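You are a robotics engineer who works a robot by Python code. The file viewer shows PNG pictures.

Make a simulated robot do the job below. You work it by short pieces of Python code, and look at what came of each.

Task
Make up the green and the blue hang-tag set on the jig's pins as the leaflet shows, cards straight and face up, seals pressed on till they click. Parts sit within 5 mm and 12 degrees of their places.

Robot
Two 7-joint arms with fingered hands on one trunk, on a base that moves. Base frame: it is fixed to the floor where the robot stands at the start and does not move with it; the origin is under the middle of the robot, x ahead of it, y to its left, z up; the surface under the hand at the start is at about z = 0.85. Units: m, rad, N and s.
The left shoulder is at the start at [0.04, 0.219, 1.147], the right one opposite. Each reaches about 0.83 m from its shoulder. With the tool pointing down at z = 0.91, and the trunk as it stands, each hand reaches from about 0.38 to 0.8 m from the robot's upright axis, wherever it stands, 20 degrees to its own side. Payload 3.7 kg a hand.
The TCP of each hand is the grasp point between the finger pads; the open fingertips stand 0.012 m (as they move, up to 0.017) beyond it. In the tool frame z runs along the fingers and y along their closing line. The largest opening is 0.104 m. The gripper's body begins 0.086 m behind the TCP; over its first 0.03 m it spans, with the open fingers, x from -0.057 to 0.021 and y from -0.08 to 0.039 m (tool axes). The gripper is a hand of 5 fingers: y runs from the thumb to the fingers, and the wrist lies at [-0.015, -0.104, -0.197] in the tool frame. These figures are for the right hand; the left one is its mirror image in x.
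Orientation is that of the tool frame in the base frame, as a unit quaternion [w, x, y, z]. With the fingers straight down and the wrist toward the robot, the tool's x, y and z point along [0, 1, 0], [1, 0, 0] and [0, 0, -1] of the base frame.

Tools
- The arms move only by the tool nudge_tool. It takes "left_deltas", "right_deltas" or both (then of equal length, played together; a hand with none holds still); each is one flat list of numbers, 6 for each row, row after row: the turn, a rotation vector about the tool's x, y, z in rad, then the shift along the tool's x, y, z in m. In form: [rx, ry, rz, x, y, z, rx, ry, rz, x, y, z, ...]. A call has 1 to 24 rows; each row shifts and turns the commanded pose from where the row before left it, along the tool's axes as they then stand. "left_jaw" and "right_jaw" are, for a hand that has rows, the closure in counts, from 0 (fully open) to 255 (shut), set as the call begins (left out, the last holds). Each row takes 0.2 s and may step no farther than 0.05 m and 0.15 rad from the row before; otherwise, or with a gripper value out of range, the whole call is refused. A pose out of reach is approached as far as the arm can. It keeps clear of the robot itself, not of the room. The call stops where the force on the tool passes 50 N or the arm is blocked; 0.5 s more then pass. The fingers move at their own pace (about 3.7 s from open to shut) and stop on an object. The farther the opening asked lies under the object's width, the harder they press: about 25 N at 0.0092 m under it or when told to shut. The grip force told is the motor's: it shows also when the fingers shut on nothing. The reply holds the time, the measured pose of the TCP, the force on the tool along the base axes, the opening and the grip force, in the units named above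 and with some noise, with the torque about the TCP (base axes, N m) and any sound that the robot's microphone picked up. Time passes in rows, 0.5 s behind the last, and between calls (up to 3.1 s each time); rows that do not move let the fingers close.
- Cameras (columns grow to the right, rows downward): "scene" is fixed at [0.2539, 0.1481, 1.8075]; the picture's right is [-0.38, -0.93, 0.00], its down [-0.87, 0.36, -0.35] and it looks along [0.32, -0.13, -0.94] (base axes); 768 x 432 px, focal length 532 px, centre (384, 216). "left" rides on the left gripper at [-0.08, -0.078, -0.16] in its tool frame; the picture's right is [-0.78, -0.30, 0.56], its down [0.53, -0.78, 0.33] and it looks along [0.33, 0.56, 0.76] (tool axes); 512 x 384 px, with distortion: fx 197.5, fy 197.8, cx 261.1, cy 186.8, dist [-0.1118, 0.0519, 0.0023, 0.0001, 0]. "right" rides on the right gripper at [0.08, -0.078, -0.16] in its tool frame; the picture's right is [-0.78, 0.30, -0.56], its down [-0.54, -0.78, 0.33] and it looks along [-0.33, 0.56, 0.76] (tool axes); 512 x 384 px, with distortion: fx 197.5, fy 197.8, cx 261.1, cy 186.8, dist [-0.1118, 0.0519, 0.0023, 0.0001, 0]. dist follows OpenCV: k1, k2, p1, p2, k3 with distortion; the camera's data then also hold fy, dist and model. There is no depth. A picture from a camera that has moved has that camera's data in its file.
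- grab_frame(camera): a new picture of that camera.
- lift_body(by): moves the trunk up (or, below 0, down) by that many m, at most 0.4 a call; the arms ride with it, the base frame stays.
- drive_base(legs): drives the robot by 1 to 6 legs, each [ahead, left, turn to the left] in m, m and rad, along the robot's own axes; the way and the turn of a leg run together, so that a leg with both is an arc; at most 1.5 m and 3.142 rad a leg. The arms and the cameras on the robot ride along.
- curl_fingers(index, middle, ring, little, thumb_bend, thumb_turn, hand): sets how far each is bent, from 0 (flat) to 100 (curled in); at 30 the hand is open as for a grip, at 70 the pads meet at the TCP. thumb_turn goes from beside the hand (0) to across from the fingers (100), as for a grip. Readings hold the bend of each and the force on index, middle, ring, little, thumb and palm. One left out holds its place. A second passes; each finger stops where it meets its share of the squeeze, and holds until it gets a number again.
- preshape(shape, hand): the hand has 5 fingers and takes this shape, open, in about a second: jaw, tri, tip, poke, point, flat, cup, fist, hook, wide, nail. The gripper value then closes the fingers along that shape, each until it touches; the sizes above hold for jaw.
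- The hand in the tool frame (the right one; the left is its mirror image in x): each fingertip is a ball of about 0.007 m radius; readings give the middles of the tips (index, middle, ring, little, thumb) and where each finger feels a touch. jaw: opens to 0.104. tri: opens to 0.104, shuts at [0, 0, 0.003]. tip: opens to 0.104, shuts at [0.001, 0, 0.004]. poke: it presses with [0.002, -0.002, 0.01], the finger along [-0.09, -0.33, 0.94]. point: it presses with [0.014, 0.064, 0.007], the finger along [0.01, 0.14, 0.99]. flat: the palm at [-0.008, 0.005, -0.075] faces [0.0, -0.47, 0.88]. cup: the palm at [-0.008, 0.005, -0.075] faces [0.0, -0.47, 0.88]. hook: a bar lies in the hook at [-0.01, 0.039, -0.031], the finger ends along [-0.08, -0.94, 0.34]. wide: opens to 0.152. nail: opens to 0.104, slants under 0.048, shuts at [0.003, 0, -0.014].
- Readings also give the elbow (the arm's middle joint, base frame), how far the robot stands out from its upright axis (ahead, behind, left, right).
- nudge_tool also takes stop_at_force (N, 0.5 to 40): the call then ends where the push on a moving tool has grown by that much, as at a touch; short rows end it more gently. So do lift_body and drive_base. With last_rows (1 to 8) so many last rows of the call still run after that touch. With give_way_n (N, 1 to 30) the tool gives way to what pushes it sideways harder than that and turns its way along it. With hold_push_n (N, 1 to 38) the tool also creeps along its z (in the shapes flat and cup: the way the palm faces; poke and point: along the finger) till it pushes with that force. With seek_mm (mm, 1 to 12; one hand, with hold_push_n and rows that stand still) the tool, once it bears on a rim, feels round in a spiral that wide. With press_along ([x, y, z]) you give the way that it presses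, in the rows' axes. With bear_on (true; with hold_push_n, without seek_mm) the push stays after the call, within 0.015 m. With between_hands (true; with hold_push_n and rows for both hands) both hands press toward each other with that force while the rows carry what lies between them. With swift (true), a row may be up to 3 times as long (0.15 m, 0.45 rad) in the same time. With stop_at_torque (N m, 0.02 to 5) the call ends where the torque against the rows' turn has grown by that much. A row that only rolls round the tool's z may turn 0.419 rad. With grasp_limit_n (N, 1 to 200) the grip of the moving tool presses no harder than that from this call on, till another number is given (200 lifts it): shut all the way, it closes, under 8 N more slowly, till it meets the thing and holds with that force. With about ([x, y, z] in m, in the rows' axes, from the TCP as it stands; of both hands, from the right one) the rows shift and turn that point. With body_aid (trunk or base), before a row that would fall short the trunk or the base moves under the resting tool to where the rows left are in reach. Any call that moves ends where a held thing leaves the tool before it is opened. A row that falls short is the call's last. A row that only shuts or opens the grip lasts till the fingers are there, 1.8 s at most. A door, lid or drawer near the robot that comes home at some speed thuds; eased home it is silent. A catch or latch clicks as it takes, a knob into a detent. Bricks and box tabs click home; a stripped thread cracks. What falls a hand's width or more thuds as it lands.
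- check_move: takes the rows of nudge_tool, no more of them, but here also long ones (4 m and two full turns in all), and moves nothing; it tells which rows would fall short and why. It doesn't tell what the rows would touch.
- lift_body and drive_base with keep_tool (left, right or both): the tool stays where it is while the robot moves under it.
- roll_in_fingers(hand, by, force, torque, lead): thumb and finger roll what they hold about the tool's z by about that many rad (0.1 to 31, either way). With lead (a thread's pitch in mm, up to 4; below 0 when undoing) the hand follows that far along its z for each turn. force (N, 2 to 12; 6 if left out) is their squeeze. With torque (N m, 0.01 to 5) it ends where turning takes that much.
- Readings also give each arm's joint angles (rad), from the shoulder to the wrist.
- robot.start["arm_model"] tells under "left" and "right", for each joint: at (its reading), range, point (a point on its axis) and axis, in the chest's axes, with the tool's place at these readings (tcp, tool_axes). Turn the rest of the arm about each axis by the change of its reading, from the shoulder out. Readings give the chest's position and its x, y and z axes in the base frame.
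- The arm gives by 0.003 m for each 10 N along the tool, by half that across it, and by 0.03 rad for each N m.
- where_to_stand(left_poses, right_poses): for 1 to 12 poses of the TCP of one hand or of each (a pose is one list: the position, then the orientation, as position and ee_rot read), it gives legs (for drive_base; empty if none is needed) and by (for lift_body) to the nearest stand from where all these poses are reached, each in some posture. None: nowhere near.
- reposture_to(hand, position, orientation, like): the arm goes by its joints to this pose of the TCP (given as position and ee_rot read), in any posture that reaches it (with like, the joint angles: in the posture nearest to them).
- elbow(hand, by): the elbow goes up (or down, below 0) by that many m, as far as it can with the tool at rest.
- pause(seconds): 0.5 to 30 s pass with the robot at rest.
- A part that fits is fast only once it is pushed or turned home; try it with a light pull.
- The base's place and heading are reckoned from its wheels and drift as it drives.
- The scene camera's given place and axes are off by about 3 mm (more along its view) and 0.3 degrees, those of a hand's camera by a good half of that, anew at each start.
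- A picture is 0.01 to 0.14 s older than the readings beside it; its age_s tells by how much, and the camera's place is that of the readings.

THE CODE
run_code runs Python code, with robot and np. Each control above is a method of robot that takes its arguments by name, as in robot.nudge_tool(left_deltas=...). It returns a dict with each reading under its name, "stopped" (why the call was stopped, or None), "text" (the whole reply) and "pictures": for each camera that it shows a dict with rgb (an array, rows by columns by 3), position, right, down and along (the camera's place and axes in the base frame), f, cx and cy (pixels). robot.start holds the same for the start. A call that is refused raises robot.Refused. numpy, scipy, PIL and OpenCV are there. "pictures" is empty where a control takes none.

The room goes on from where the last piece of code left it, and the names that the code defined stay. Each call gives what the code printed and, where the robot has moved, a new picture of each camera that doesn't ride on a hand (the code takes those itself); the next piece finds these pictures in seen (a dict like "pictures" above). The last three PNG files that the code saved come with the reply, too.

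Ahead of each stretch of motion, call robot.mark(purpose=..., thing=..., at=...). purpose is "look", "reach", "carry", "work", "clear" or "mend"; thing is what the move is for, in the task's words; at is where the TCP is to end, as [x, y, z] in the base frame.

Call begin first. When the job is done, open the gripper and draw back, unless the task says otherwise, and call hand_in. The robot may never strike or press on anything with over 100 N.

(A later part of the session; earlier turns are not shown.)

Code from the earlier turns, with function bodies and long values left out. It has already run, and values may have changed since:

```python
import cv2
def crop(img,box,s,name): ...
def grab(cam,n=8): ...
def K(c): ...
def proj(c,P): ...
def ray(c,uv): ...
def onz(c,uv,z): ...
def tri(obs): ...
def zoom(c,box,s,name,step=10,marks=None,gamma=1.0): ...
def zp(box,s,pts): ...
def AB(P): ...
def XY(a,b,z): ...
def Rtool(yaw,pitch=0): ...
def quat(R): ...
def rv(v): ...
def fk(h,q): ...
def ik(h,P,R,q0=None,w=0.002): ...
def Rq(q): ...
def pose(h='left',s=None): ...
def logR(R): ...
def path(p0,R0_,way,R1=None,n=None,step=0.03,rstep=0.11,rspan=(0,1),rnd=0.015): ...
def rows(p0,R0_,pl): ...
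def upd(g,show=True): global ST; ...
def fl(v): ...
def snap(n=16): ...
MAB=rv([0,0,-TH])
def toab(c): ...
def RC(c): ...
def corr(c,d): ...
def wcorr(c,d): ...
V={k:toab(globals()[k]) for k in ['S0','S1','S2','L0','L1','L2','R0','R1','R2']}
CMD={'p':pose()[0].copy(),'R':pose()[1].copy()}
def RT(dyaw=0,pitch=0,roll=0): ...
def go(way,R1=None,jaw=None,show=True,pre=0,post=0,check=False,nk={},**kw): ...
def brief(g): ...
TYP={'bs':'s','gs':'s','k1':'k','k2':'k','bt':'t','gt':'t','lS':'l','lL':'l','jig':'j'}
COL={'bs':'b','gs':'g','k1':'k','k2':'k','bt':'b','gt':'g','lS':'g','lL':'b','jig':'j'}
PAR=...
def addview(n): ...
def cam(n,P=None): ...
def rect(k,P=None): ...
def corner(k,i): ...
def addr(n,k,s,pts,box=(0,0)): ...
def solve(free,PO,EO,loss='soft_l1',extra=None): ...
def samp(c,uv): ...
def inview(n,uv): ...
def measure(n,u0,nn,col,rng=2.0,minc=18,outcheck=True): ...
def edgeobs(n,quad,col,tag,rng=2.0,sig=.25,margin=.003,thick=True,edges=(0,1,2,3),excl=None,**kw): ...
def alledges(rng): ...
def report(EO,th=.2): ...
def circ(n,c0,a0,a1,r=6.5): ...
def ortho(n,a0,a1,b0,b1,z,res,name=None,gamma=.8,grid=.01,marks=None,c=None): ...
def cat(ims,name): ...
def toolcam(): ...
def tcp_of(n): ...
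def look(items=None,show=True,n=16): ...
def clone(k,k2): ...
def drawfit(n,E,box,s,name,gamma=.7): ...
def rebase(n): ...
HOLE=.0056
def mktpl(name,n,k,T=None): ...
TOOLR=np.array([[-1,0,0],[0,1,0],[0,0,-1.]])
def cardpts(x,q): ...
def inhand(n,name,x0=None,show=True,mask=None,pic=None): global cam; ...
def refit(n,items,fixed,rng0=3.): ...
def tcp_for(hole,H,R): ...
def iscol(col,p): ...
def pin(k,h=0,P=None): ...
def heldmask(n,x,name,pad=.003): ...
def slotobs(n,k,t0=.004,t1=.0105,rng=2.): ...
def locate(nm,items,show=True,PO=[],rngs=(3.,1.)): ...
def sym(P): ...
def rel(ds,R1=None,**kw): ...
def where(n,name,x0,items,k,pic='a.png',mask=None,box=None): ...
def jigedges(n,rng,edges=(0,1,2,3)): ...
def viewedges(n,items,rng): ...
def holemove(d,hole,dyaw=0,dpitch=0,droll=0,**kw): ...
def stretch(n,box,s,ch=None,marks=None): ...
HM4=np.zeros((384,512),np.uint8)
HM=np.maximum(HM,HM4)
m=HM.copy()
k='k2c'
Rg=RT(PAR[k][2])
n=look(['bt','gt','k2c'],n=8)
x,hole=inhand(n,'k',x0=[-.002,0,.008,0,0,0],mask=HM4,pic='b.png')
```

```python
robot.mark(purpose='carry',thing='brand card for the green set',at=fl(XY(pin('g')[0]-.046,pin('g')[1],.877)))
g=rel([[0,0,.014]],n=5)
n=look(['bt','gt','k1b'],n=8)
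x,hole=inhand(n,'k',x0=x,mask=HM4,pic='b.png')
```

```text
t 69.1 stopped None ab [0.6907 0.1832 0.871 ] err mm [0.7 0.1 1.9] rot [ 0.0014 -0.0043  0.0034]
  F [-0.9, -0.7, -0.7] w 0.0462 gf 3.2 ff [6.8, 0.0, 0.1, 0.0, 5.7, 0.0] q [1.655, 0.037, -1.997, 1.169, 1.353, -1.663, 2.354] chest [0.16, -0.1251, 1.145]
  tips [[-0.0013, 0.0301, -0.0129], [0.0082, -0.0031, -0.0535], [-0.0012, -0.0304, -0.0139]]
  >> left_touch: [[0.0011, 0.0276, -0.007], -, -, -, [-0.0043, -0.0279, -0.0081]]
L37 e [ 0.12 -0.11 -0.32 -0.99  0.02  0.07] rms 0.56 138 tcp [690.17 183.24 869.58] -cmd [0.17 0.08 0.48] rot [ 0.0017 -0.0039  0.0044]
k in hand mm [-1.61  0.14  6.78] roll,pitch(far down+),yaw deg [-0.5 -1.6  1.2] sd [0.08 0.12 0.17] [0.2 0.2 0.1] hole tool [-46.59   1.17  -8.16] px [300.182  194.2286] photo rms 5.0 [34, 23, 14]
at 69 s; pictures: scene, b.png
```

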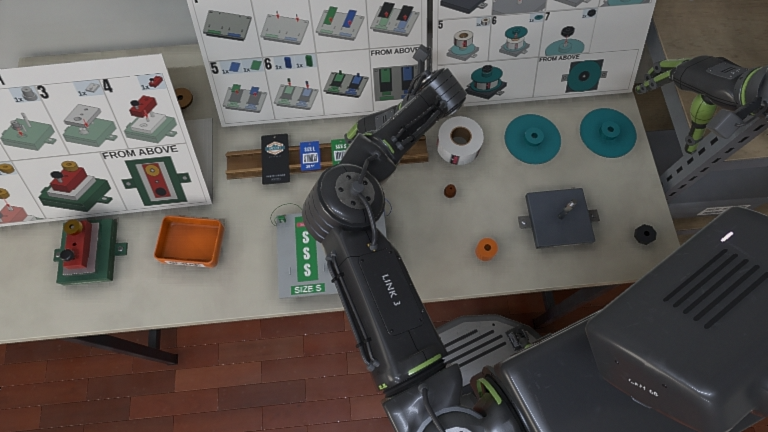

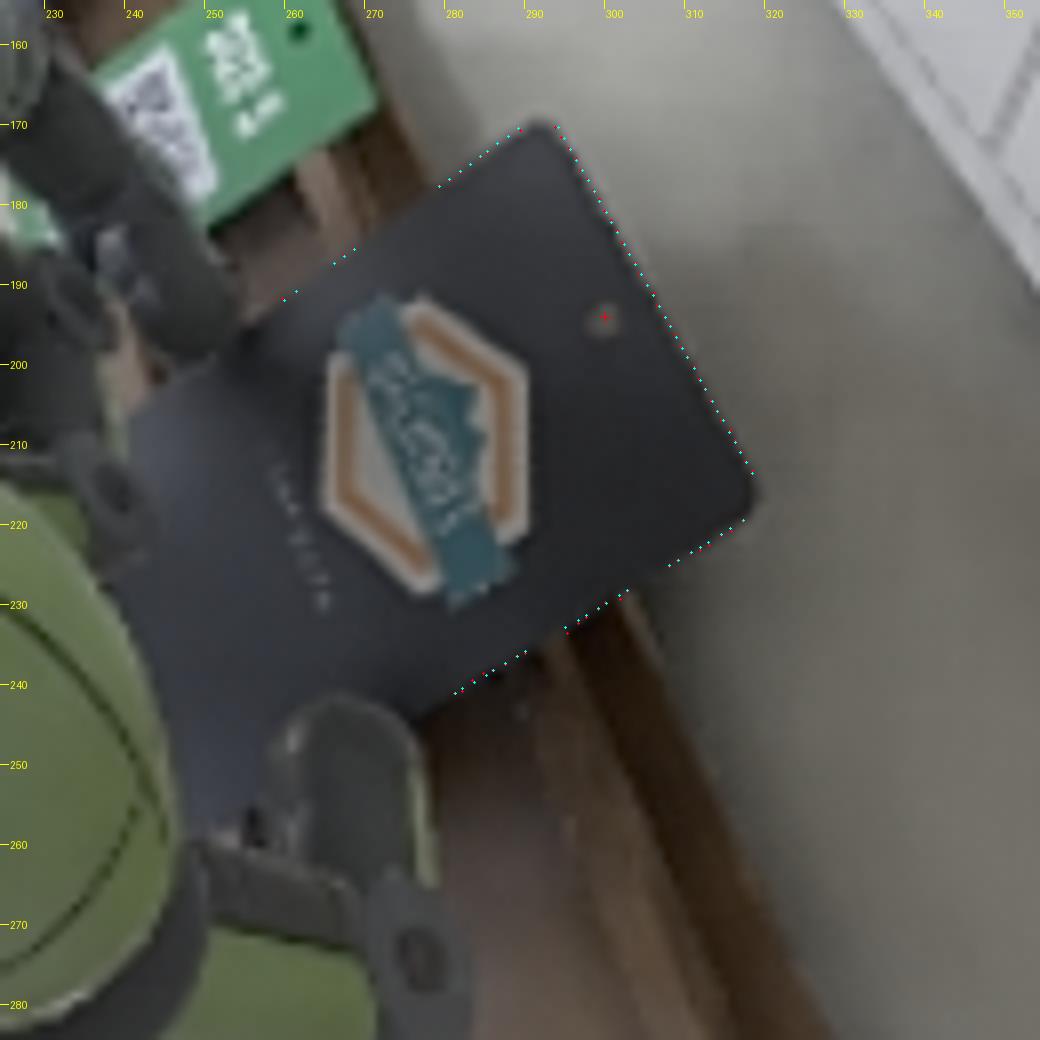

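```python
def carry(n,x,hole,k,cp=3.,above=.0065,bias=(0,0,0),zt=.912):
    rebase(n)
    Rp=MAB.T@rv([0,np.radians(cp),0])@(TOOLR@rv([0,x[4],x[5]])).T
    t1=tcp_for(hole,pin(k,1)+[0,0,above],Rp)+bias; p=AB(CMD['p'])[0]; u=(p-t1)[:2]; u/=np.linalg.norm(u)
    way=[(p[0],p[1],zt),(t1[0]+.018*u[0],t1[1]+.018*u[1],zt),t1]
    print(t1,go(way+[t1-[0,0,.013]],Rp,check=True,rnd=.03,step=.027).split('\n')[0])
    return go(way,Rp,rnd=.03,step=.024,rspan=(.1,.9))
g=carry(n,x,hole,'g',bias=(-.0015,-.001,0))
JIT=['bt','gt','k1b','J','sb','sg']
n=look(n=12)
zoom(V[n],(0,0,512,384),2.5,'b.png',step=50)
if not g['stopped']: x,hole,H=where(n,'k',x,JIT,'g',mask=HM4)
```

```text
[0.5022 0.3321 0.8915] every row is in reach
t 72.2 stopped None ab [0.5015 0.3333 0.8926] err mm [-0.7  1.2  1.1] rot [-0.0023  0.0002 -0.0065]
  F [-0.4, -0.6, 0.3] w 0.0462 gf 2.6 ff [6.3, 0.0, 0.0, 0.0, 5.7, 0.0] q [1.859, 0.737, -2.121, 2.009, 1.258, -1.71, 2.442] chest [0.16, -0.1237, 1.1446]
  tips [[-0.0013, 0.0301, -0.0129], [0.0082, -0.0031, -0.0535], [-0.0012, -0.0304, -0.0139]]
  >> left_touch: [[0.0004, 0.0264, -0.0073], -, -, -, [-0.0036, -0.0268, -0.0075]]
k in hand mm [-1.59  0.1   6.81] roll,pitch(far down+),yaw deg [-0.7 -1.9  1.4] sd [0.1  0.15 0.22] [0.2 0.2 0.1] hole tool [-46.6    1.32  -8.42] px [299.9981 193.9999] photo rms 5.1 [23]
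L38 e [-0.59 -1.24  0.32  3.35 -0.61  1.37] rms 0.65 512 tcp [501.72 331.5  892.81] -cmd [-0.49 -0.59  1.3 ] rot [ 0.0004 -0.0014 -0.0105]
hole - pin base mm [-1.98 -0.95 17.87] card roll,pitch,yaw [-0.7  2.6  0.9] pinch z 21.2
at 72 s; pictures: scene, b.png, a.png
```

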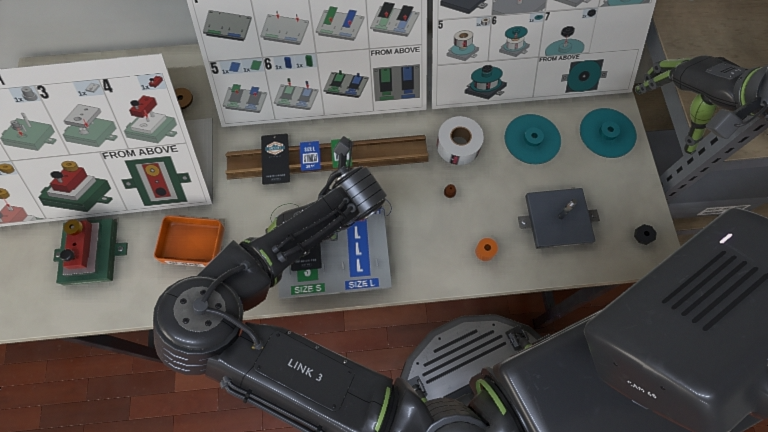

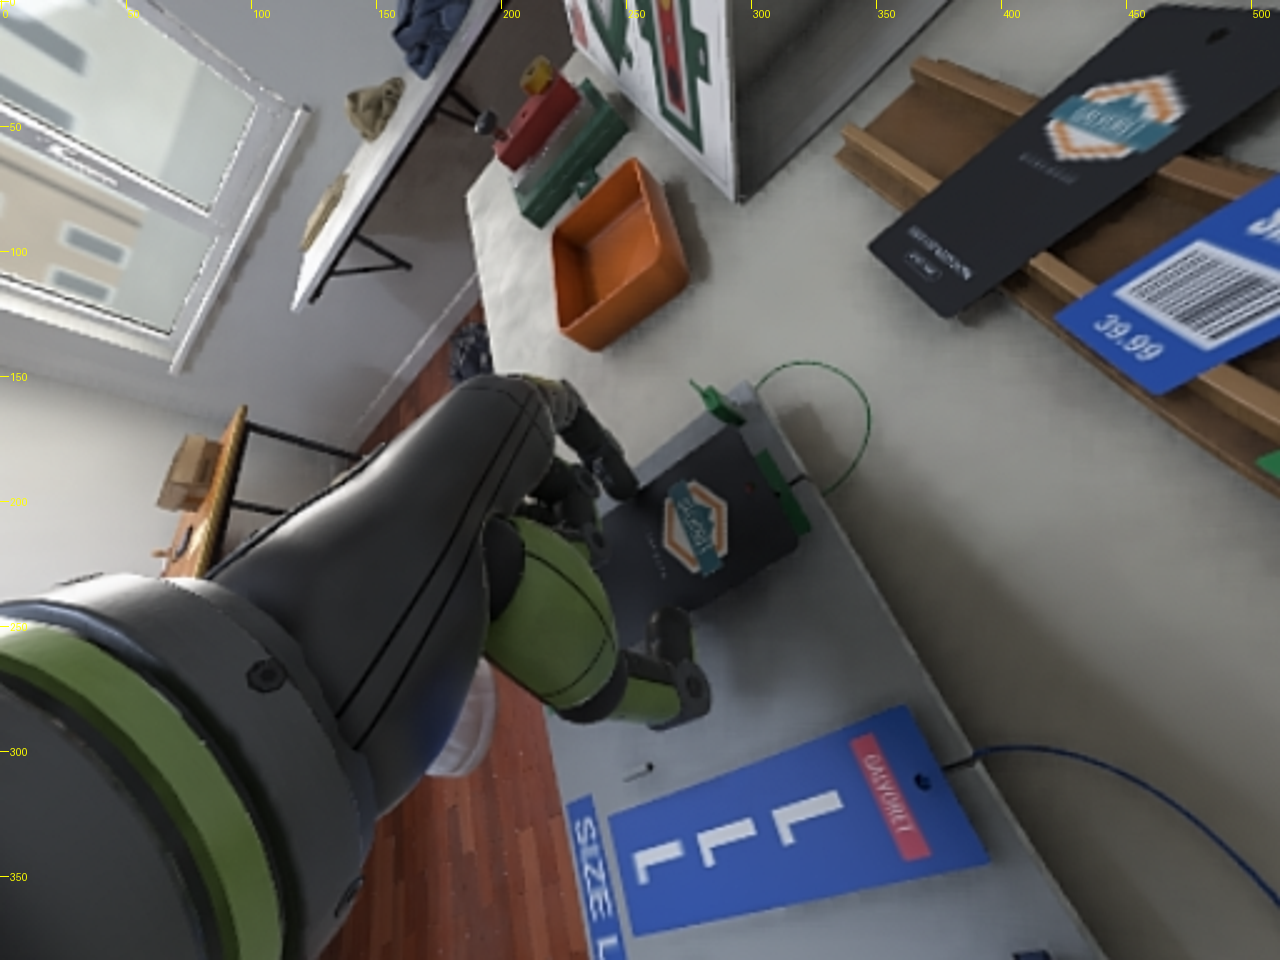

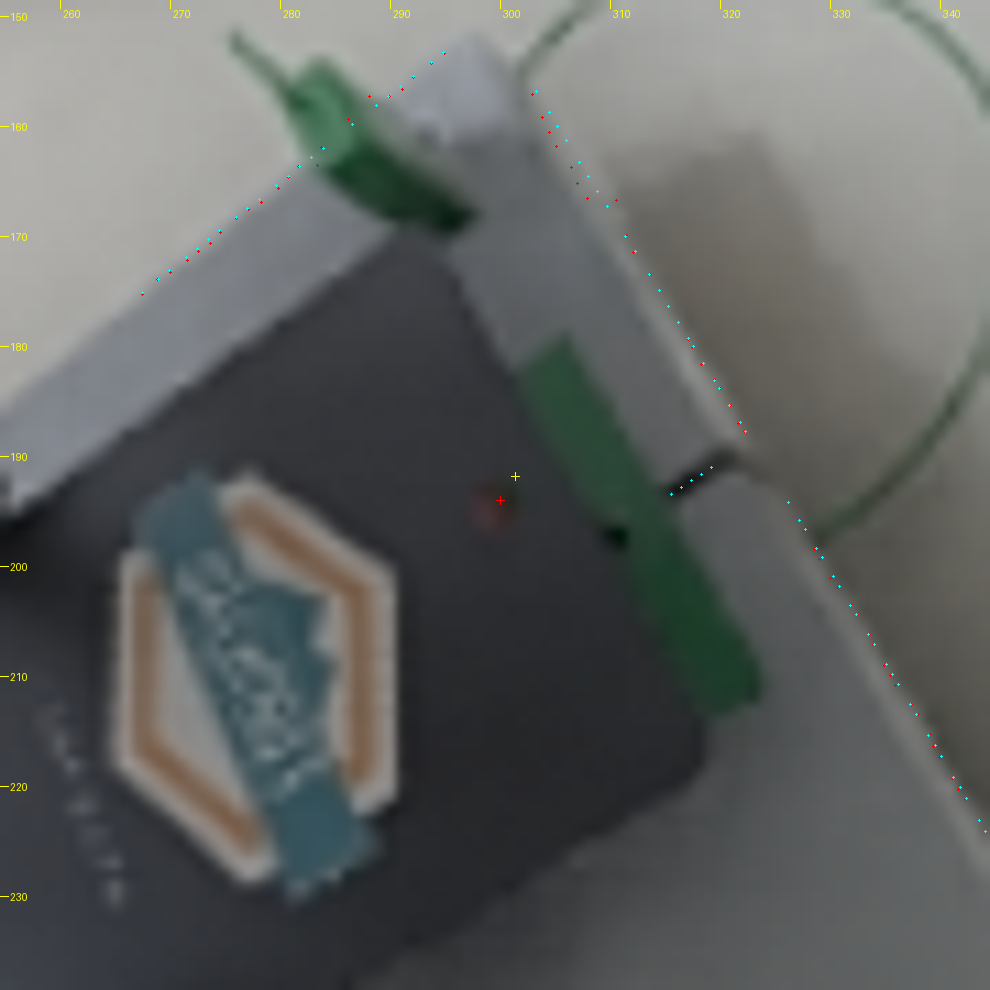

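```python
_rect=rect
def rect(k,P=None):
    P=PAR if P is None else P
    if k[0]=='@':   # card on the jig: hole a,b, yaw, hole height, pitch
        L,W=P['d'+TYP[k]]; a,b,t,h,pt=P[k]
        q=np.array([[HOLE,W/2,0],[HOLE,-W/2,0],[HOLE-L,-W/2,0],[HOLE-L,W/2,0]])
        return q@rv([0,pt,t]).T+[a,b,P['zj'][0]+h]
    return _rect(k,P)
def onjig(k,typ,col,pk,h): PAR[k]=np.array([*PAR['p'+pk],0,h,0.]); TYP[k]=typ; COL[k]=col
_measure=measure
def measure(n,u0,nn,col,rng=2.0,minc=18,outcheck=True):
    if col=='k' and n=='LH': outcheck=False; minc=7
    return _measure(n,u0,nn,col,rng,minc,outcheck)
def iscol(col,p):
    r,g,b=p[...,0],p[...,1],p[...,2]
    if col=='b': return (b>r+35)&(b>g+20)
    if col=='g': return (g>r+18)&(g>b+8)
    if col=='k': return (p.max(-1)<90)&(b>=r-2)&(b-r<22)&(g<r+14)
    if col=='j': return (b>r+2)&(b<r+32)&(r>55)&(g<r+14)
onjig('@gs','s','g','g',.001); onjig('@bs','s','b','b',.002)
V['S7']=toab(grab('scene',8))
for nn in ('L20','L27'): V[nn].pop('HM')
def fitjig(vs,items,rngs=(2.,1.)):
    for rng in rngs:
        E=sum([viewedges(nn,vs[nn],rng) for nn in vs],[])
        sd,s=solve(items+['e'+nn for nn in vs if nn[0]=='L'],[],E)
    for k in items:
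        if k[0]=='@': print(k,'off mm',np.round((PAR[k][:2]-PAR['p'+k[1]])*1e3,2),'yaw',round(np.degrees(PAR[k][2]),2),'h',round(PAR[k][3]*1e3,2),'pitch',round(np.degrees(PAR[k][4]),2),'sd',np.round(sd[k]*1e3,2))
    return E
E=fitjig({'L20':['@gs','bs','bt','lL','jig','sb','sg'],'L27':['@gs','@bs','bt','gt','J','sb','sg'],'L38':['@gs','@bs','lL']+JIT,'S6':['@gs'],'S7':['@bs']},['@gs','@bs'])
report(E,.25)
x,hole,H=where('L38','k',x,JIT+['@gs','@bs','lL'],'g',mask=HM4,pic=None)
drawfit('L38',E,(230,270,420,384),6,'a.png')
```

```text
@gs off mm [-0.2  -0.51] yaw 0.09 h 0.75 pitch -0.29 sd [0.04 0.1  1.66 0.15 3.3 ]
@bs off mm [-1.01 -0.33] yaw -1.14 h 3.98 pitch -1.57 sd [0.08 0.04 0.56 0.12 1.31]
   L27 ('bt', 0) 24 0.39 0.2
   L27 ('bt', 2) 9 0.53 0.05
   L27 ('gt', 0) 3 0.26 0.27
   L27 ('gt', 2) 26 0.59 0.12
   L38 ('bt', 2) 12 0.39 0.08
   L38 ('k1b', 0) 4 0.81 0.15
   L38 ('slot', 'b') 7 0.4 0.16
k in hand mm [-1.52  0.06  6.91] roll,pitch(far down+),yaw deg [-0.4 -2.1  1.2] sd [0.08 0.13 0.19] [0.2 0.2 0.1] hole tool [-46.67   1.07  -8.68] px [300.0611 194.093 ] photo rms 5.1 [20, 29, 25]
L38 e [-0.68 -1.25  0.38  3.19 -1.2   1.32] rms 0.57 789 tcp [501.74 331.56 892.76] -cmd [-0.48 -0.53  1.25] rot [ 0.0006 -0.0019 -0.0102]
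hole - pin base mm [-1.88 -1.15 18.09] card roll,pitch,yaw [-0.4  2.4  0.6] pinch z 21.1
at 72 s; pictures: a.png
```

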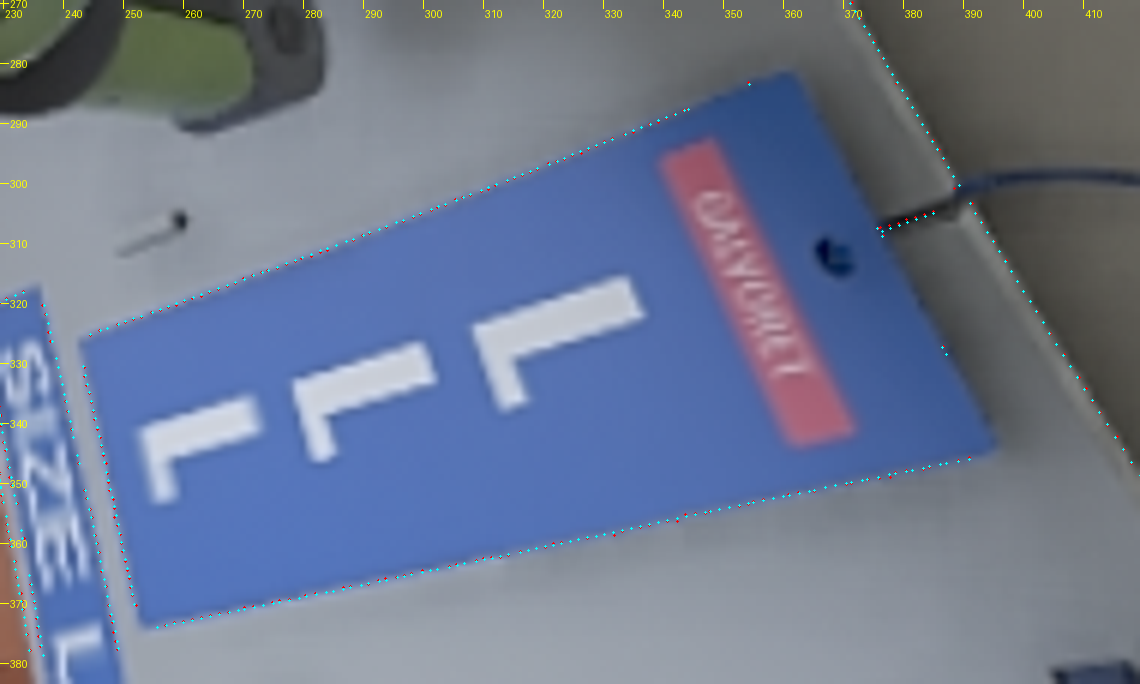

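```python
JG=JIT+['@gs','@bs','lL']
g=holemove([.0020,.0012,-.0068],hole,dyaw=-.5,n=3)
n=look(n=12); x,hole,H=where(n,'k',x,JG,'g',mask=HM4)
```

```text
t 73.2 stopped None ab [0.5034 0.333  0.8849] err mm [-0.8 -0.7  0.2] rot [-0.0015  0.0022 -0.0089]
  F [-0.1, -0.7, -0.7] w 0.0462 gf 2.7 ff [6.4, 0.0, 0.0, 0.0, 5.6, 0.0] q [1.852, 0.726, -2.147, 1.997, 1.244, -1.681, 2.44] chest [0.1601, -0.1229, 1.1459]
  tips [[-0.0013, 0.0301, -0.0129], [0.0082, -0.0031, -0.0535], [-0.0012, -0.0304, -0.0139]]
  >> left_touch: [[0.0012, 0.0272, -0.0066], -, -, -, [-0.0035, -0.0272, -0.0084]]
k in hand mm [-1.56  0.09  6.88] roll,pitch(far down+),yaw deg [-0.8 -1.9  1.4] sd [0.09 0.14 0.21] [0.2 0.2 0.1] hole tool [-46.63   1.28  -8.5 ] px [300.0084 193.9826] photo rms 5.1 [11, 8, 25]
L39 e [ 0.31 -2.04 -0.26  2.12 -3.28  0.57] rms 0.55 763 tcp [503.53 332.99 884.77] -cmd [-0.69 -0.71  0.06] rot [ 0.0006 -0.0004 -0.0101]
hole - pin base mm [-0.13  0.08  9.85] card roll,pitch,yaw [-0.7  2.7  0.3] pinch z 13.1
at 73 s; pictures: scene, a.png
```

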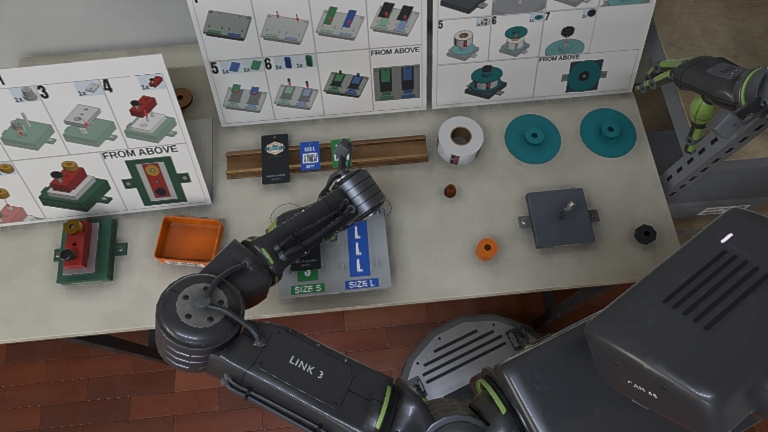

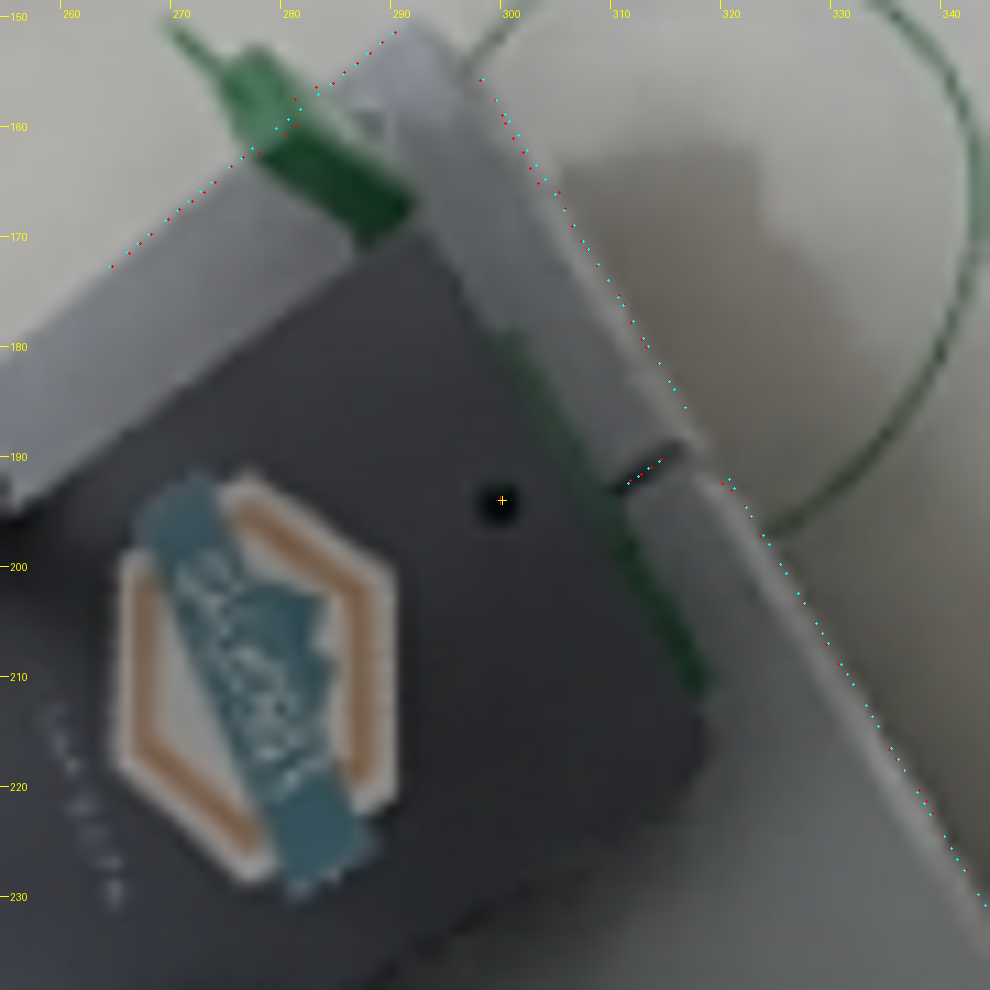

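```python
g=rel([[.0004,0,-.002],[0,0,-.0056]],n=4,nk=dict(stop_at_force=2.5))
n=look(n=12); x,hole,H=where(n,'k',x,JG,'g',mask=HM4)
```

```text
t 74.2 stopped None ab [0.5039 0.3342 0.8764] err mm [-0.7  0.5 -0.7] rot [-0.0038  0.0005 -0.0094]
  F [-0.2, 0.2, 1.4] w 0.0462 gf 2.6 ff [12.0, 0.1, 0.1, 0.1, 5.2, 0.0] q [1.836, 0.721, -2.15, 1.986, 1.23, -1.672, 2.445] chest [0.1601, -0.1229, 1.1459]
  tips [[-0.0013, 0.0301, -0.0129], [0.0082, -0.0031, -0.0535], [-0.0012, -0.0304, -0.0139]]
  >> left_touch: [[0.001, 0.0273, -0.0069], -, -, -, [-0.0043, -0.0269, -0.0085]]
k in hand mm [-1.59  0.01  6.85] roll,pitch(far down+),yaw deg [-0.1 -3.6  1.2] sd [0.08 0.13 0.18] [0.2 0.2 0.1] hole tool [-46.54   1.01  -9.88] px [299.3992 193.7975] photo rms 4.9 [33, 19, 25]
L40 e [-0.66 -1.43  0.68  1.58 -3.33 -0.7 ] rms 0.54 742 tcp [504.96 333.77 878.1 ] -cmd [0.34 0.07 0.99] rot [ 0.0001 -0.001  -0.0099]
hole - pin base mm [1.32 0.57 4.59] card roll,pitch,yaw [-0.  1.  0.] pinch z 6.4
at 74 s; pictures: scene, a.png
```

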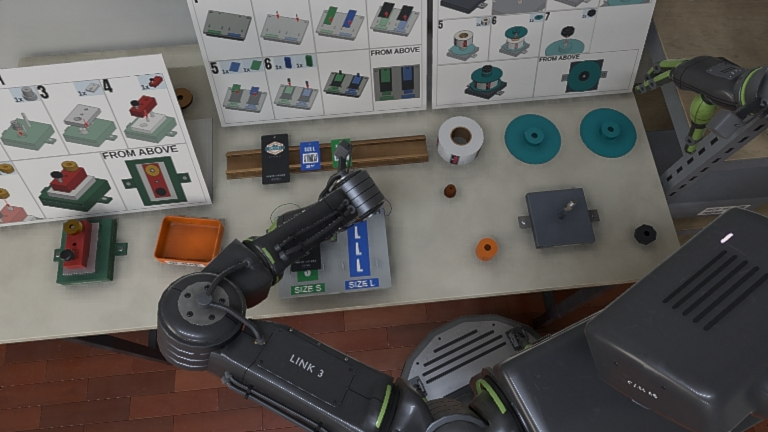

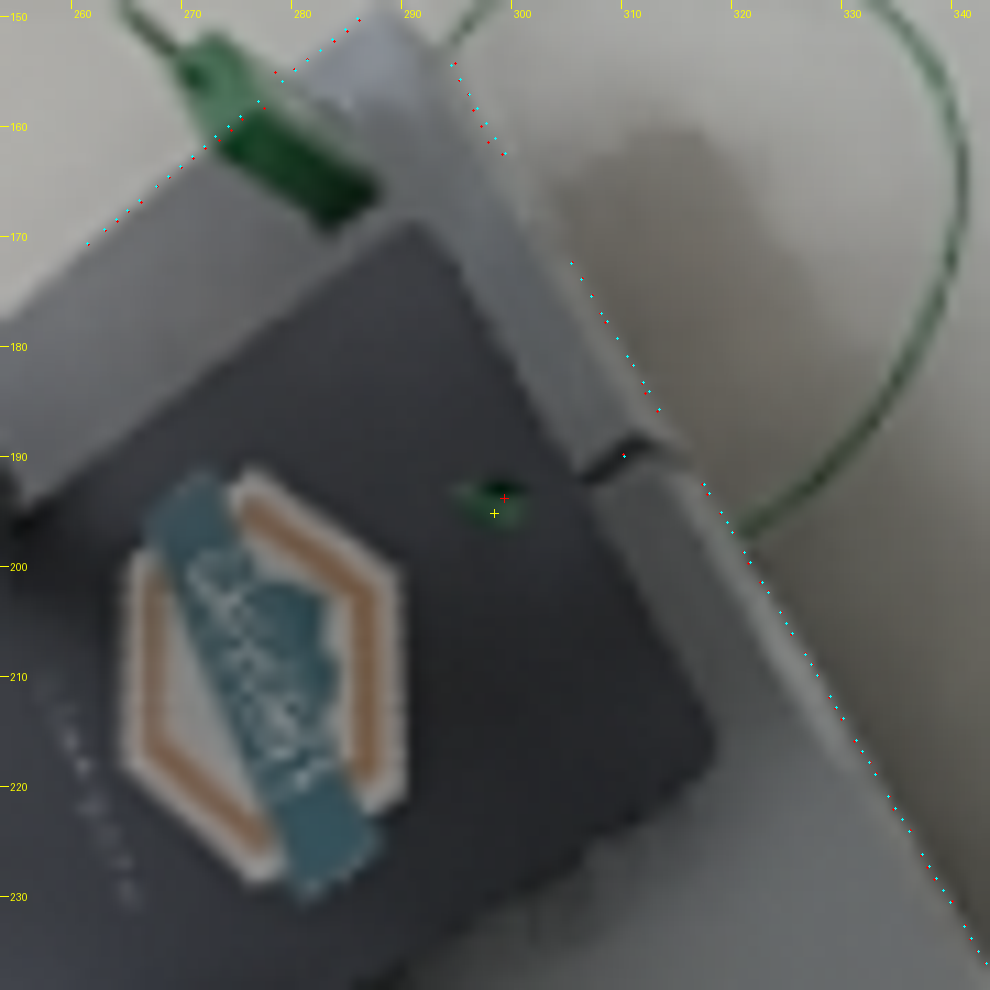

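```python
g=rel([[-.0013,-.0006,0]],n=1)
n=look(n=12); x,hole,H=where(n,'k',x,JG,'g',mask=HM4)
```

```text
t 74.7 stopped None ab [0.5027 0.3336 0.8778] err mm [-0.6  0.5  0.7] rot [-0.0018  0.0001 -0.0093]
  F [-0.5, 0.0, 0.3] w 0.0462 gf 2.4 ff [9.2, 0.1, 0.0, 0.0, 8.1, 0.0] q [1.836, 0.723, -2.15, 1.991, 1.23, -1.674, 2.447] chest [0.1601, -0.1229, 1.1459]
  tips [[-0.0013, 0.0301, -0.0129], [0.0082, -0.0031, -0.0535], [-0.0012, -0.0304, -0.0139]]
  >> left_touch: [[0.0013, 0.0271, -0.0061], -, -, -, [-0.0043, -0.0267, -0.0066]]
k in hand mm [-1.47 -0.09  7.07] roll,pitch(far down+),yaw deg [-0.3 -2.8  1.2] sd [0.08 0.12 0.17] [0.2 0.2 0.1] hole tool [-46.69   0.91  -9.4 ] px [299.8251 193.9701] photo rms 5.0 [34, 24, 25]
L41 e [-0.26 -1.48 -0.2   3.08 -3.95 -0.58] rms 0.56 768 tcp [504.05 333.58 878.08] -cmd [0.73 0.48 0.97] rot [ 0.0012 -0.0014 -0.0097]
hole - pin base mm [0.52 0.27 4.1 ] card roll,pitch,yaw [-0.4  1.8  0. ] pinch z 6.4
at 75 s; pictures: scene, a.png
```

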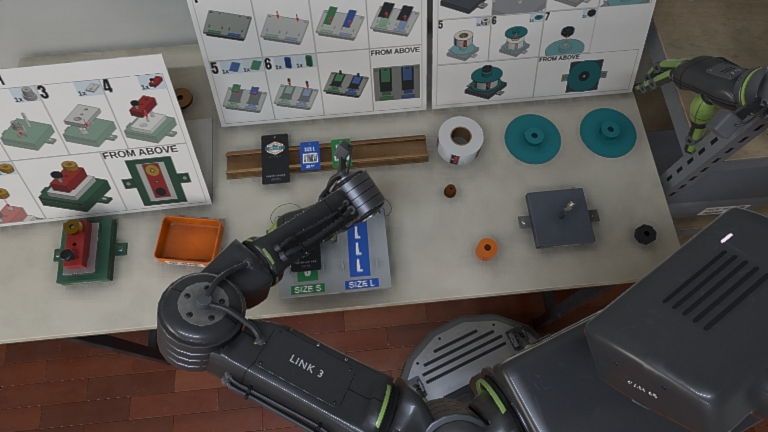

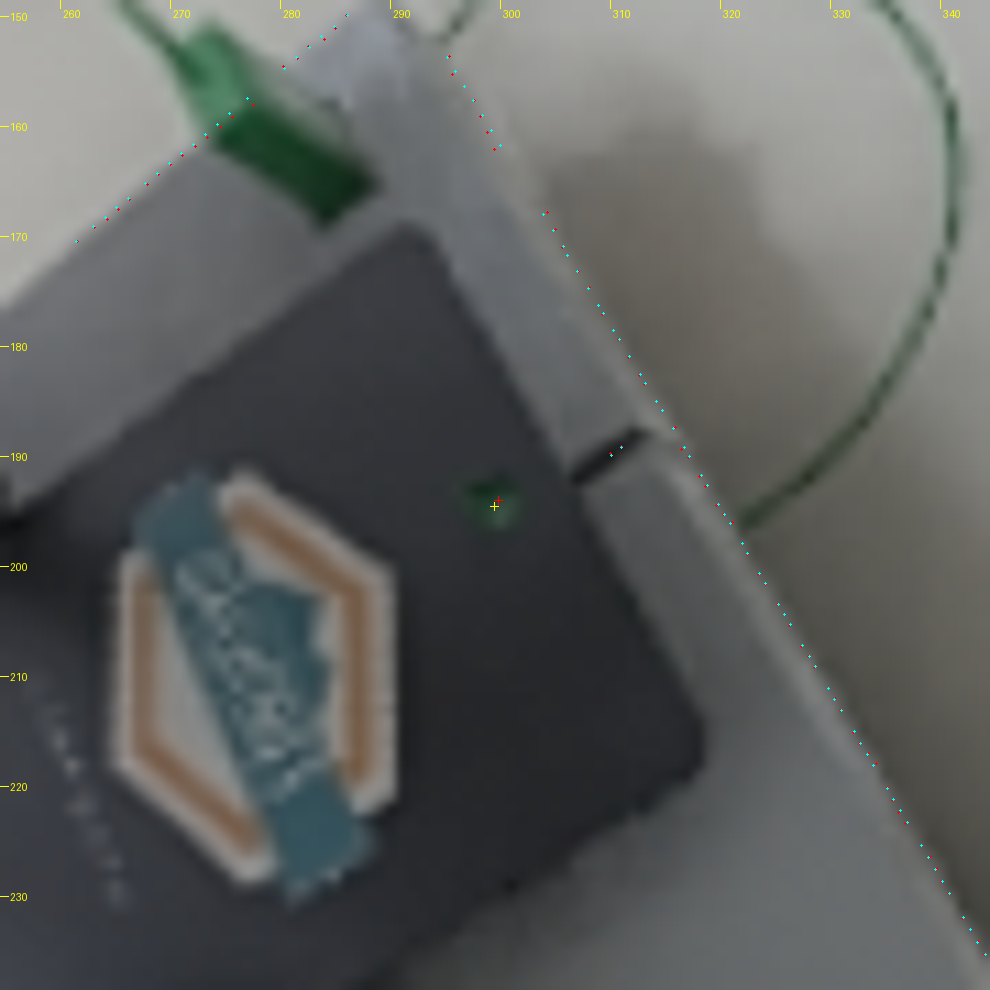

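```python
g=holemove([-.0003,-.0001,-.0022],hole,dpitch=1.5,n=2,nk=dict(stop_at_force=2.5))
n=look(n=12); x,hole,H=where(n,'k',x,JG,'g',mask=HM4)
```

```text
t 75.4 stopped None ab [0.5026 0.3339 0.8761] err mm [-0.3  0.9 -0. ] rot [-0.0047 -0.0013 -0.0052]
  F [-0.2, 0.0, -0.6] w 0.0462 gf 3.0 ff [11.5, 0.1, 0.0, 0.0, 7.3, 0.0] q [1.833, 0.71, -2.15, 1.977, 1.244, -1.681, 2.429] chest [0.1603, -0.1229, 1.1459]
  tips [[-0.0013, 0.0301, -0.0129], [0.0082, -0.0031, -0.0535], [-0.0016, -0.0303, -0.0146]]
  >> left_touch: [[0.0003, 0.0267, -0.007], -, -, -, [-0.0045, -0.0279, -0.0083]]
k in hand mm [-1.27 -0.15  7.03] roll,pitch(far down+),yaw deg [-0.4 -3.5  1.6] sd [0.08 0.12 0.17] [0.2 0.2 0.1] hole tool [-46.86   1.18  -9.96] px [299.5944 193.4169] photo rms 5.0 [34, 25, 25]
L42 e [-2.12 -0.58  1.33  0.42 -3.57 -0.32] rms 0.56 775 tcp [503.25 332.39 876.94] -cmd [ 0.36 -0.61  0.79] rot [-0.0011 -0.0037 -0.0043]
hole - pin base mm [ 0.07 -0.92  2.38] card roll,pitch,yaw [-0.3  2.4  0.1] pinch z 5.3
at 75 s; pictures: scene, a.png
```

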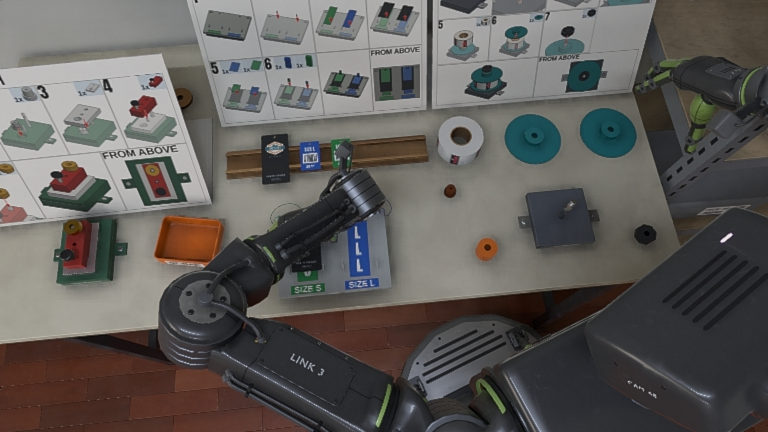

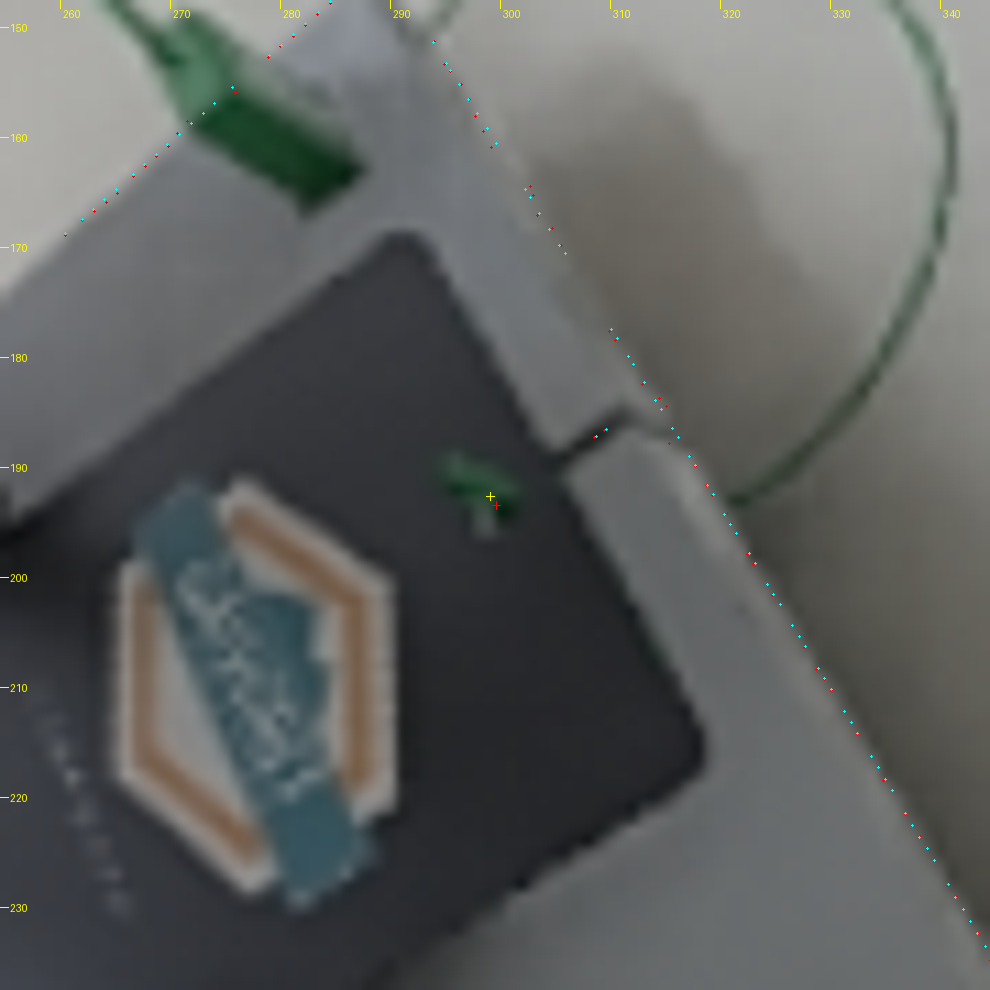

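```python
robot.mark(purpose='clear',thing='brand card for the green set',at=fl(CMD['p']))
g=rel([[0,.0004,.0005]],n=1,jaw=126)
n=look(n=16)
onjig('@gk','k','k','g',.0012)
E=fitjig({n:['@gk','@bs','lL']+JIT},['@gk'])
drawfit(n,E,(215,130,345,280),7,'a.png')
```

```text
t 76.6 stopped None ab [0.5022 0.333  0.8787] err mm [-0.7 -0.4  2.1] rot [-0.0045  0.0007 -0.0029]
  F [0.6, -0.6, 2.8] w 0.0525 gf 0.0 ff [2.6, 0.1, 0.0, 0.0, 0.0, 0.0] q [1.834, 0.716, -2.149, 1.979, 1.246, -1.681, 2.424] chest [0.1598, -0.1234, 1.1459]
  tips [[-0.0002, 0.0325, -0.0113], [0.0082, -0.0032, -0.048], [0.0, -0.0342, -0.0108]]
  >> left_touch: [[-0.0024, 0.0308, -0.0021], -, -, -, -]
@gk off mm [     0.   283500.94] yaw 15155.13 h -195521.22 pitch 323.14 sd [0. 0. 0. 0. 0.]
at 77 s; pictures: scene, a.png
```

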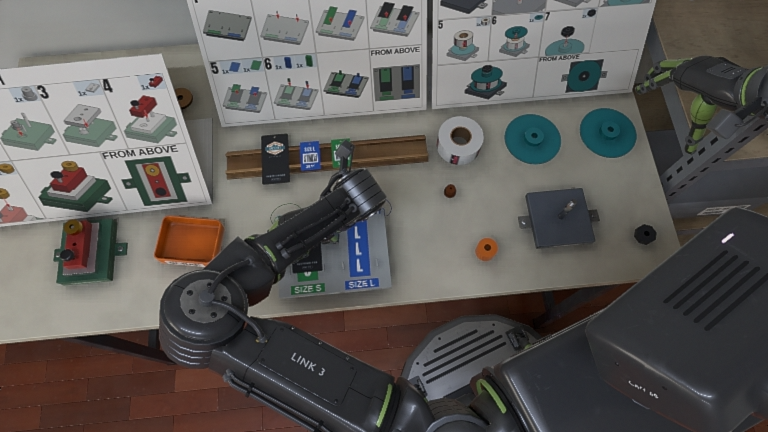

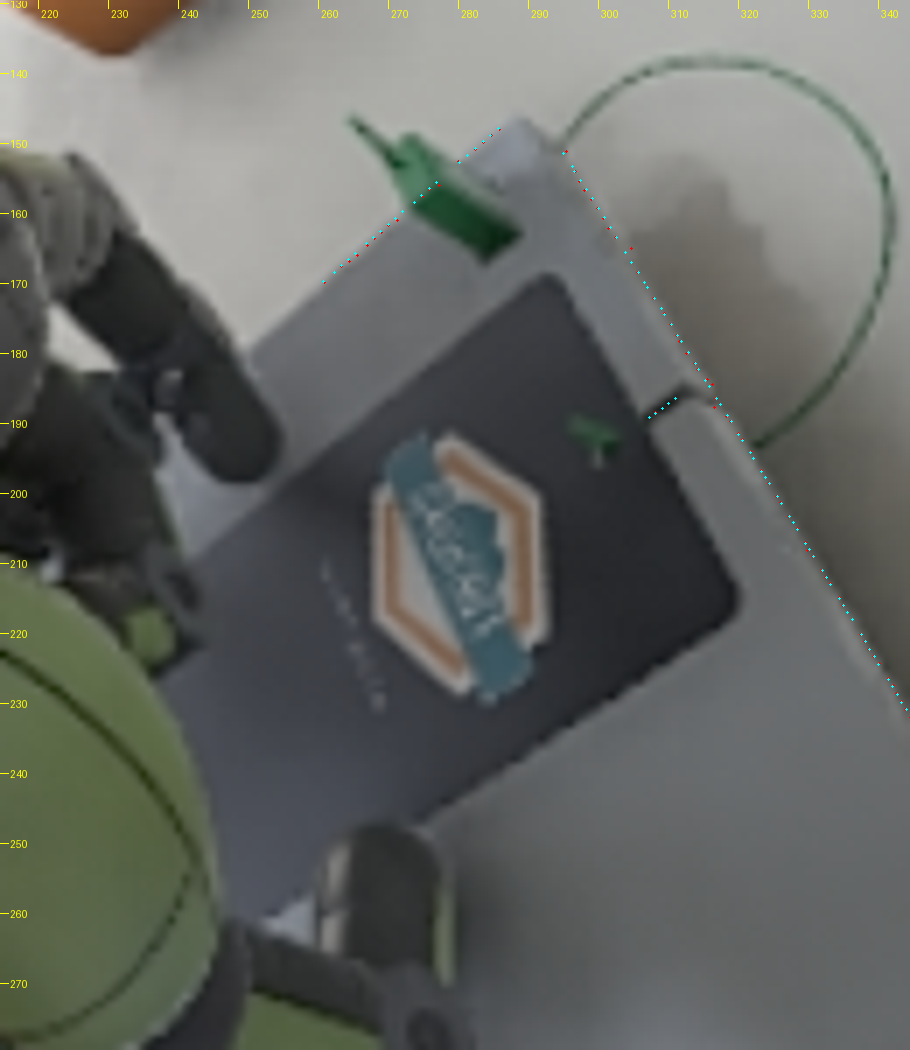

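```python
def measure(n,u0,nn,col,rng=2.0,minc=18,outcheck=True):
    if col=='k' and n=='LH': outcheck=False; minc=7
    if col=='K': col='k'; outcheck=False; minc=10
    return _measure(n,u0,nn,col,rng,minc,outcheck)
onjig('@gk','k','K','g',.0012)
xx,hh,HH=where(n,'k',[-.001,0,.003,0,-.1,.03],JIT+['@bs','lL'],'g',mask=HM4,pic=None)
V['S8']=toab(grab('scene',8))
E=fitjig({n:['@gk','@bs','lL']+JIT},['@gk'])
cat([stretch(n,(285,178,315,208),15,1,marks=proj(cam(n),[pin('g'),pin('g',1)])),stretch(n,(352,300,382,330),15,2,marks=proj(cam(n),[pin('b'),pin('b',.35),pin('b',1)]))],'a.png')
ortho(n,.54,.566,.222,.252,PAR['zj'][0]+.0038,.00004,'b.png',grid=.002,marks=[tuple(PAR['pb'])],gamma=.6)
```

```text
k in hand mm [-0.19 -0.16  2.76] roll,pitch(far down+),yaw deg [-0.4 -6.7  1.7] sd [0.08 0.12 0.17] [0.2 0.2 0.1] hole tool [-47.69   1.32  -8.36] px [301.091  193.3487] photo rms 4.6 [34, 30, 27]
L43 e [-1.44 -1.58 -0.24  1.31 -4.13 -1.21] rms 0.57 765 tcp [502.6  332.35 878.46] -cmd [-0.29 -1.05  1.81] rot [-0.0003 -0.0026 -0.0038]
hole - pin base mm [ 0.09 -0.86  2.16] card roll,pitch,yaw [-0.4 -0.7  0.3] pinch z 6.8
@gk off mm [     0.   -35613.16] yaw 364.67 h 6506.81 pitch 149.69 sd [0. 0. 0. 0. 0.]
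at 77 s; pictures: a.png, b.png
```

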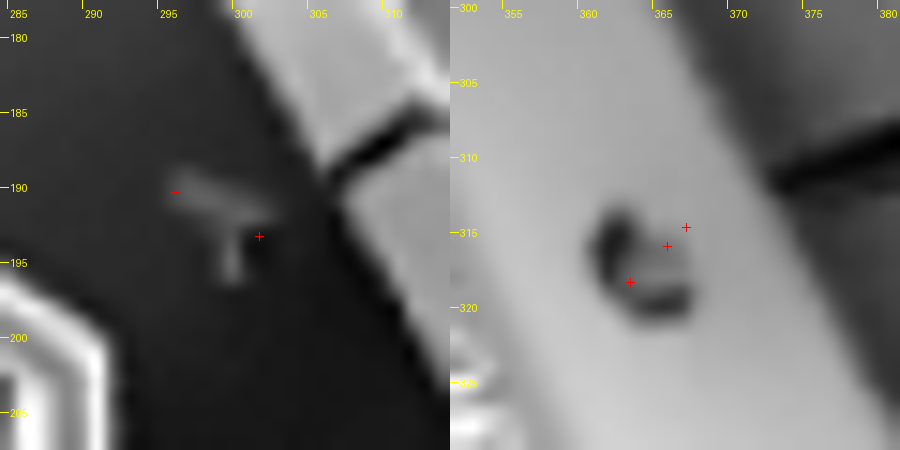

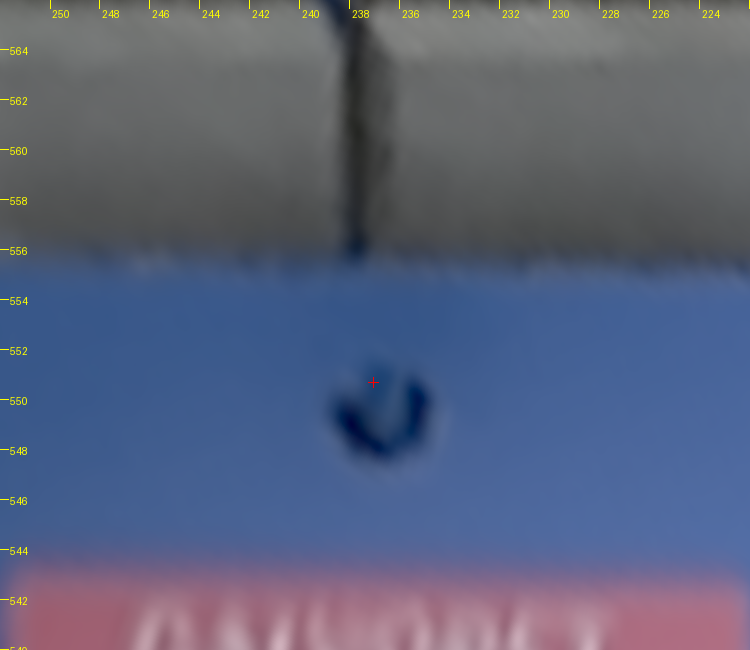

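```python
def fitjig(vs,items,rngs=(2.,1.)):
    def ex(P): return np.concatenate([np.r_[(P[k][:2]-P['p'+k[1]])/.002,P[k][2]/.1,(P[k][3]-.002)/.004,P[k][4]/.05] for k in items if k[0]=='@']+[[0]])
    for rng in rngs:
        E=sum([viewedges(nn,vs[nn],rng) for nn in vs],[])
        sd,s=solve(items+['e'+nn for nn in vs if nn[0]=='L'],[],E,extra=ex)
    for k in items:
        if k[0]=='@': print(k,'off mm',np.round((PAR[k][:2]-PAR['p'+k[1]])*1e3,2),'yaw',round(np.degrees(PAR[k][2]),2),'h',round(PAR[k][3]*1e3,2),'pitch',round(np.degrees(PAR[k][4]),2),'sd',np.round(sd[k]*1e3,2),[(e[0],e[5][1],len(e[2])) for e in E if e[5][0]==k])
    return E
V[n].pop('HM'); onjig('@gk','k','K','g',.0012); E=fitjig({n:['@gk','@bs','lL']+JIT},['@gk'])
rebase(n)
g=rel([[0,0,.02]],n=3)
robot.mark(purpose='mend',thing='blue size strip',at=fl(XY(.517,.196,.892)))
way=[(.512,.27,.915),(.515,.215,.915),(.515,.196,.901)]
print(go(way+[(.517,.196,.891)],RT(-.1,.03),check=True,rnd=.03))
g=go(way,RT(-.1,.03),rnd=.03,jaw=88,step=.026)
n=look(JIT+['@bs','@gk'])
zoom(V[n],(0,0,512,384),2.5,'a.png',step=50)
p,R=tcp_of(n); print('index tip',p+R@np.array(g['left_fingertips'][0]),'thumb',p+R@np.array(g['left_fingertips'][4]))
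```

```text
@gk off mm [ 0.06 -0.75] yaw 0.22 h 1.78 pitch -0.65 sd [ 0.12  0.16  3.69  0.33 13.67] [('L43', 0, 34), ('L43', 1, 28), ('L43', 3, 17)]
t 77.6 stopped None ab [0.503  0.3331 0.8979] err mm [ 0.4  0.8 -0.6] rot [-0.0001  0.0026 -0.0012]
  F [-0.5, 0.6, -0.1] w 0.0527 gf 0.0 ff [0.0, 0.0, 0.0, 0.1, 0.0, 0.0] q [1.871, 0.73, -2.124, 1.993, 1.279, -1.71, 2.4] chest [0.1601, -0.1229, 1.1459]
  tips [[0.0006, 0.0333, -0.0112], [0.0082, -0.0032, -0.048], [0.0, -0.0342, -0.0108]]
every row is in reach
left fingertips at the last pose, as now bent (base frame): [[0.564, 0.068, 0.9], [0.543, 0.036, 0.937], [0.527, 0.04, 0.945], [0.517, 0.043, 0.952], [0.538, 0.006, 0.9]]
t 79.7 stopped None ab [0.5157 0.1952 0.8976] err mm [ 0.7 -0.8 -3.4] rot [-0.0031  0.0053 -0.002 ]
  F [0.8, -0.2, -0.6] w 0.0674 gf 0.0 ff [0.0, 0.0, 0.0, 0.0, 0.0, 0.0] q [1.815, 0.38, -2.007, 2.046, 1.403, -1.775, 2.747] chest [0.1595, -0.1228, 1.1455]
  tips [[0.0, 0.0411, 0.0009], [0.0088, -0.0045, -0.0472], [0.0007, -0.0417, 0.0]]
L44 e [ 0.59 -0.41  1.23  1.24  1.09  0.39] rms 0.66 480 tcp [515.65 194.68 898.21] -cmd [ 0.65 -1.32 -2.79] rot [ 0.0006  0.0045 -0.0071]
index tip [0.5194 0.2356 0.8973] thumb [0.5111 0.1532 0.8982]
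at 80 s; pictures: scene, a.png
```

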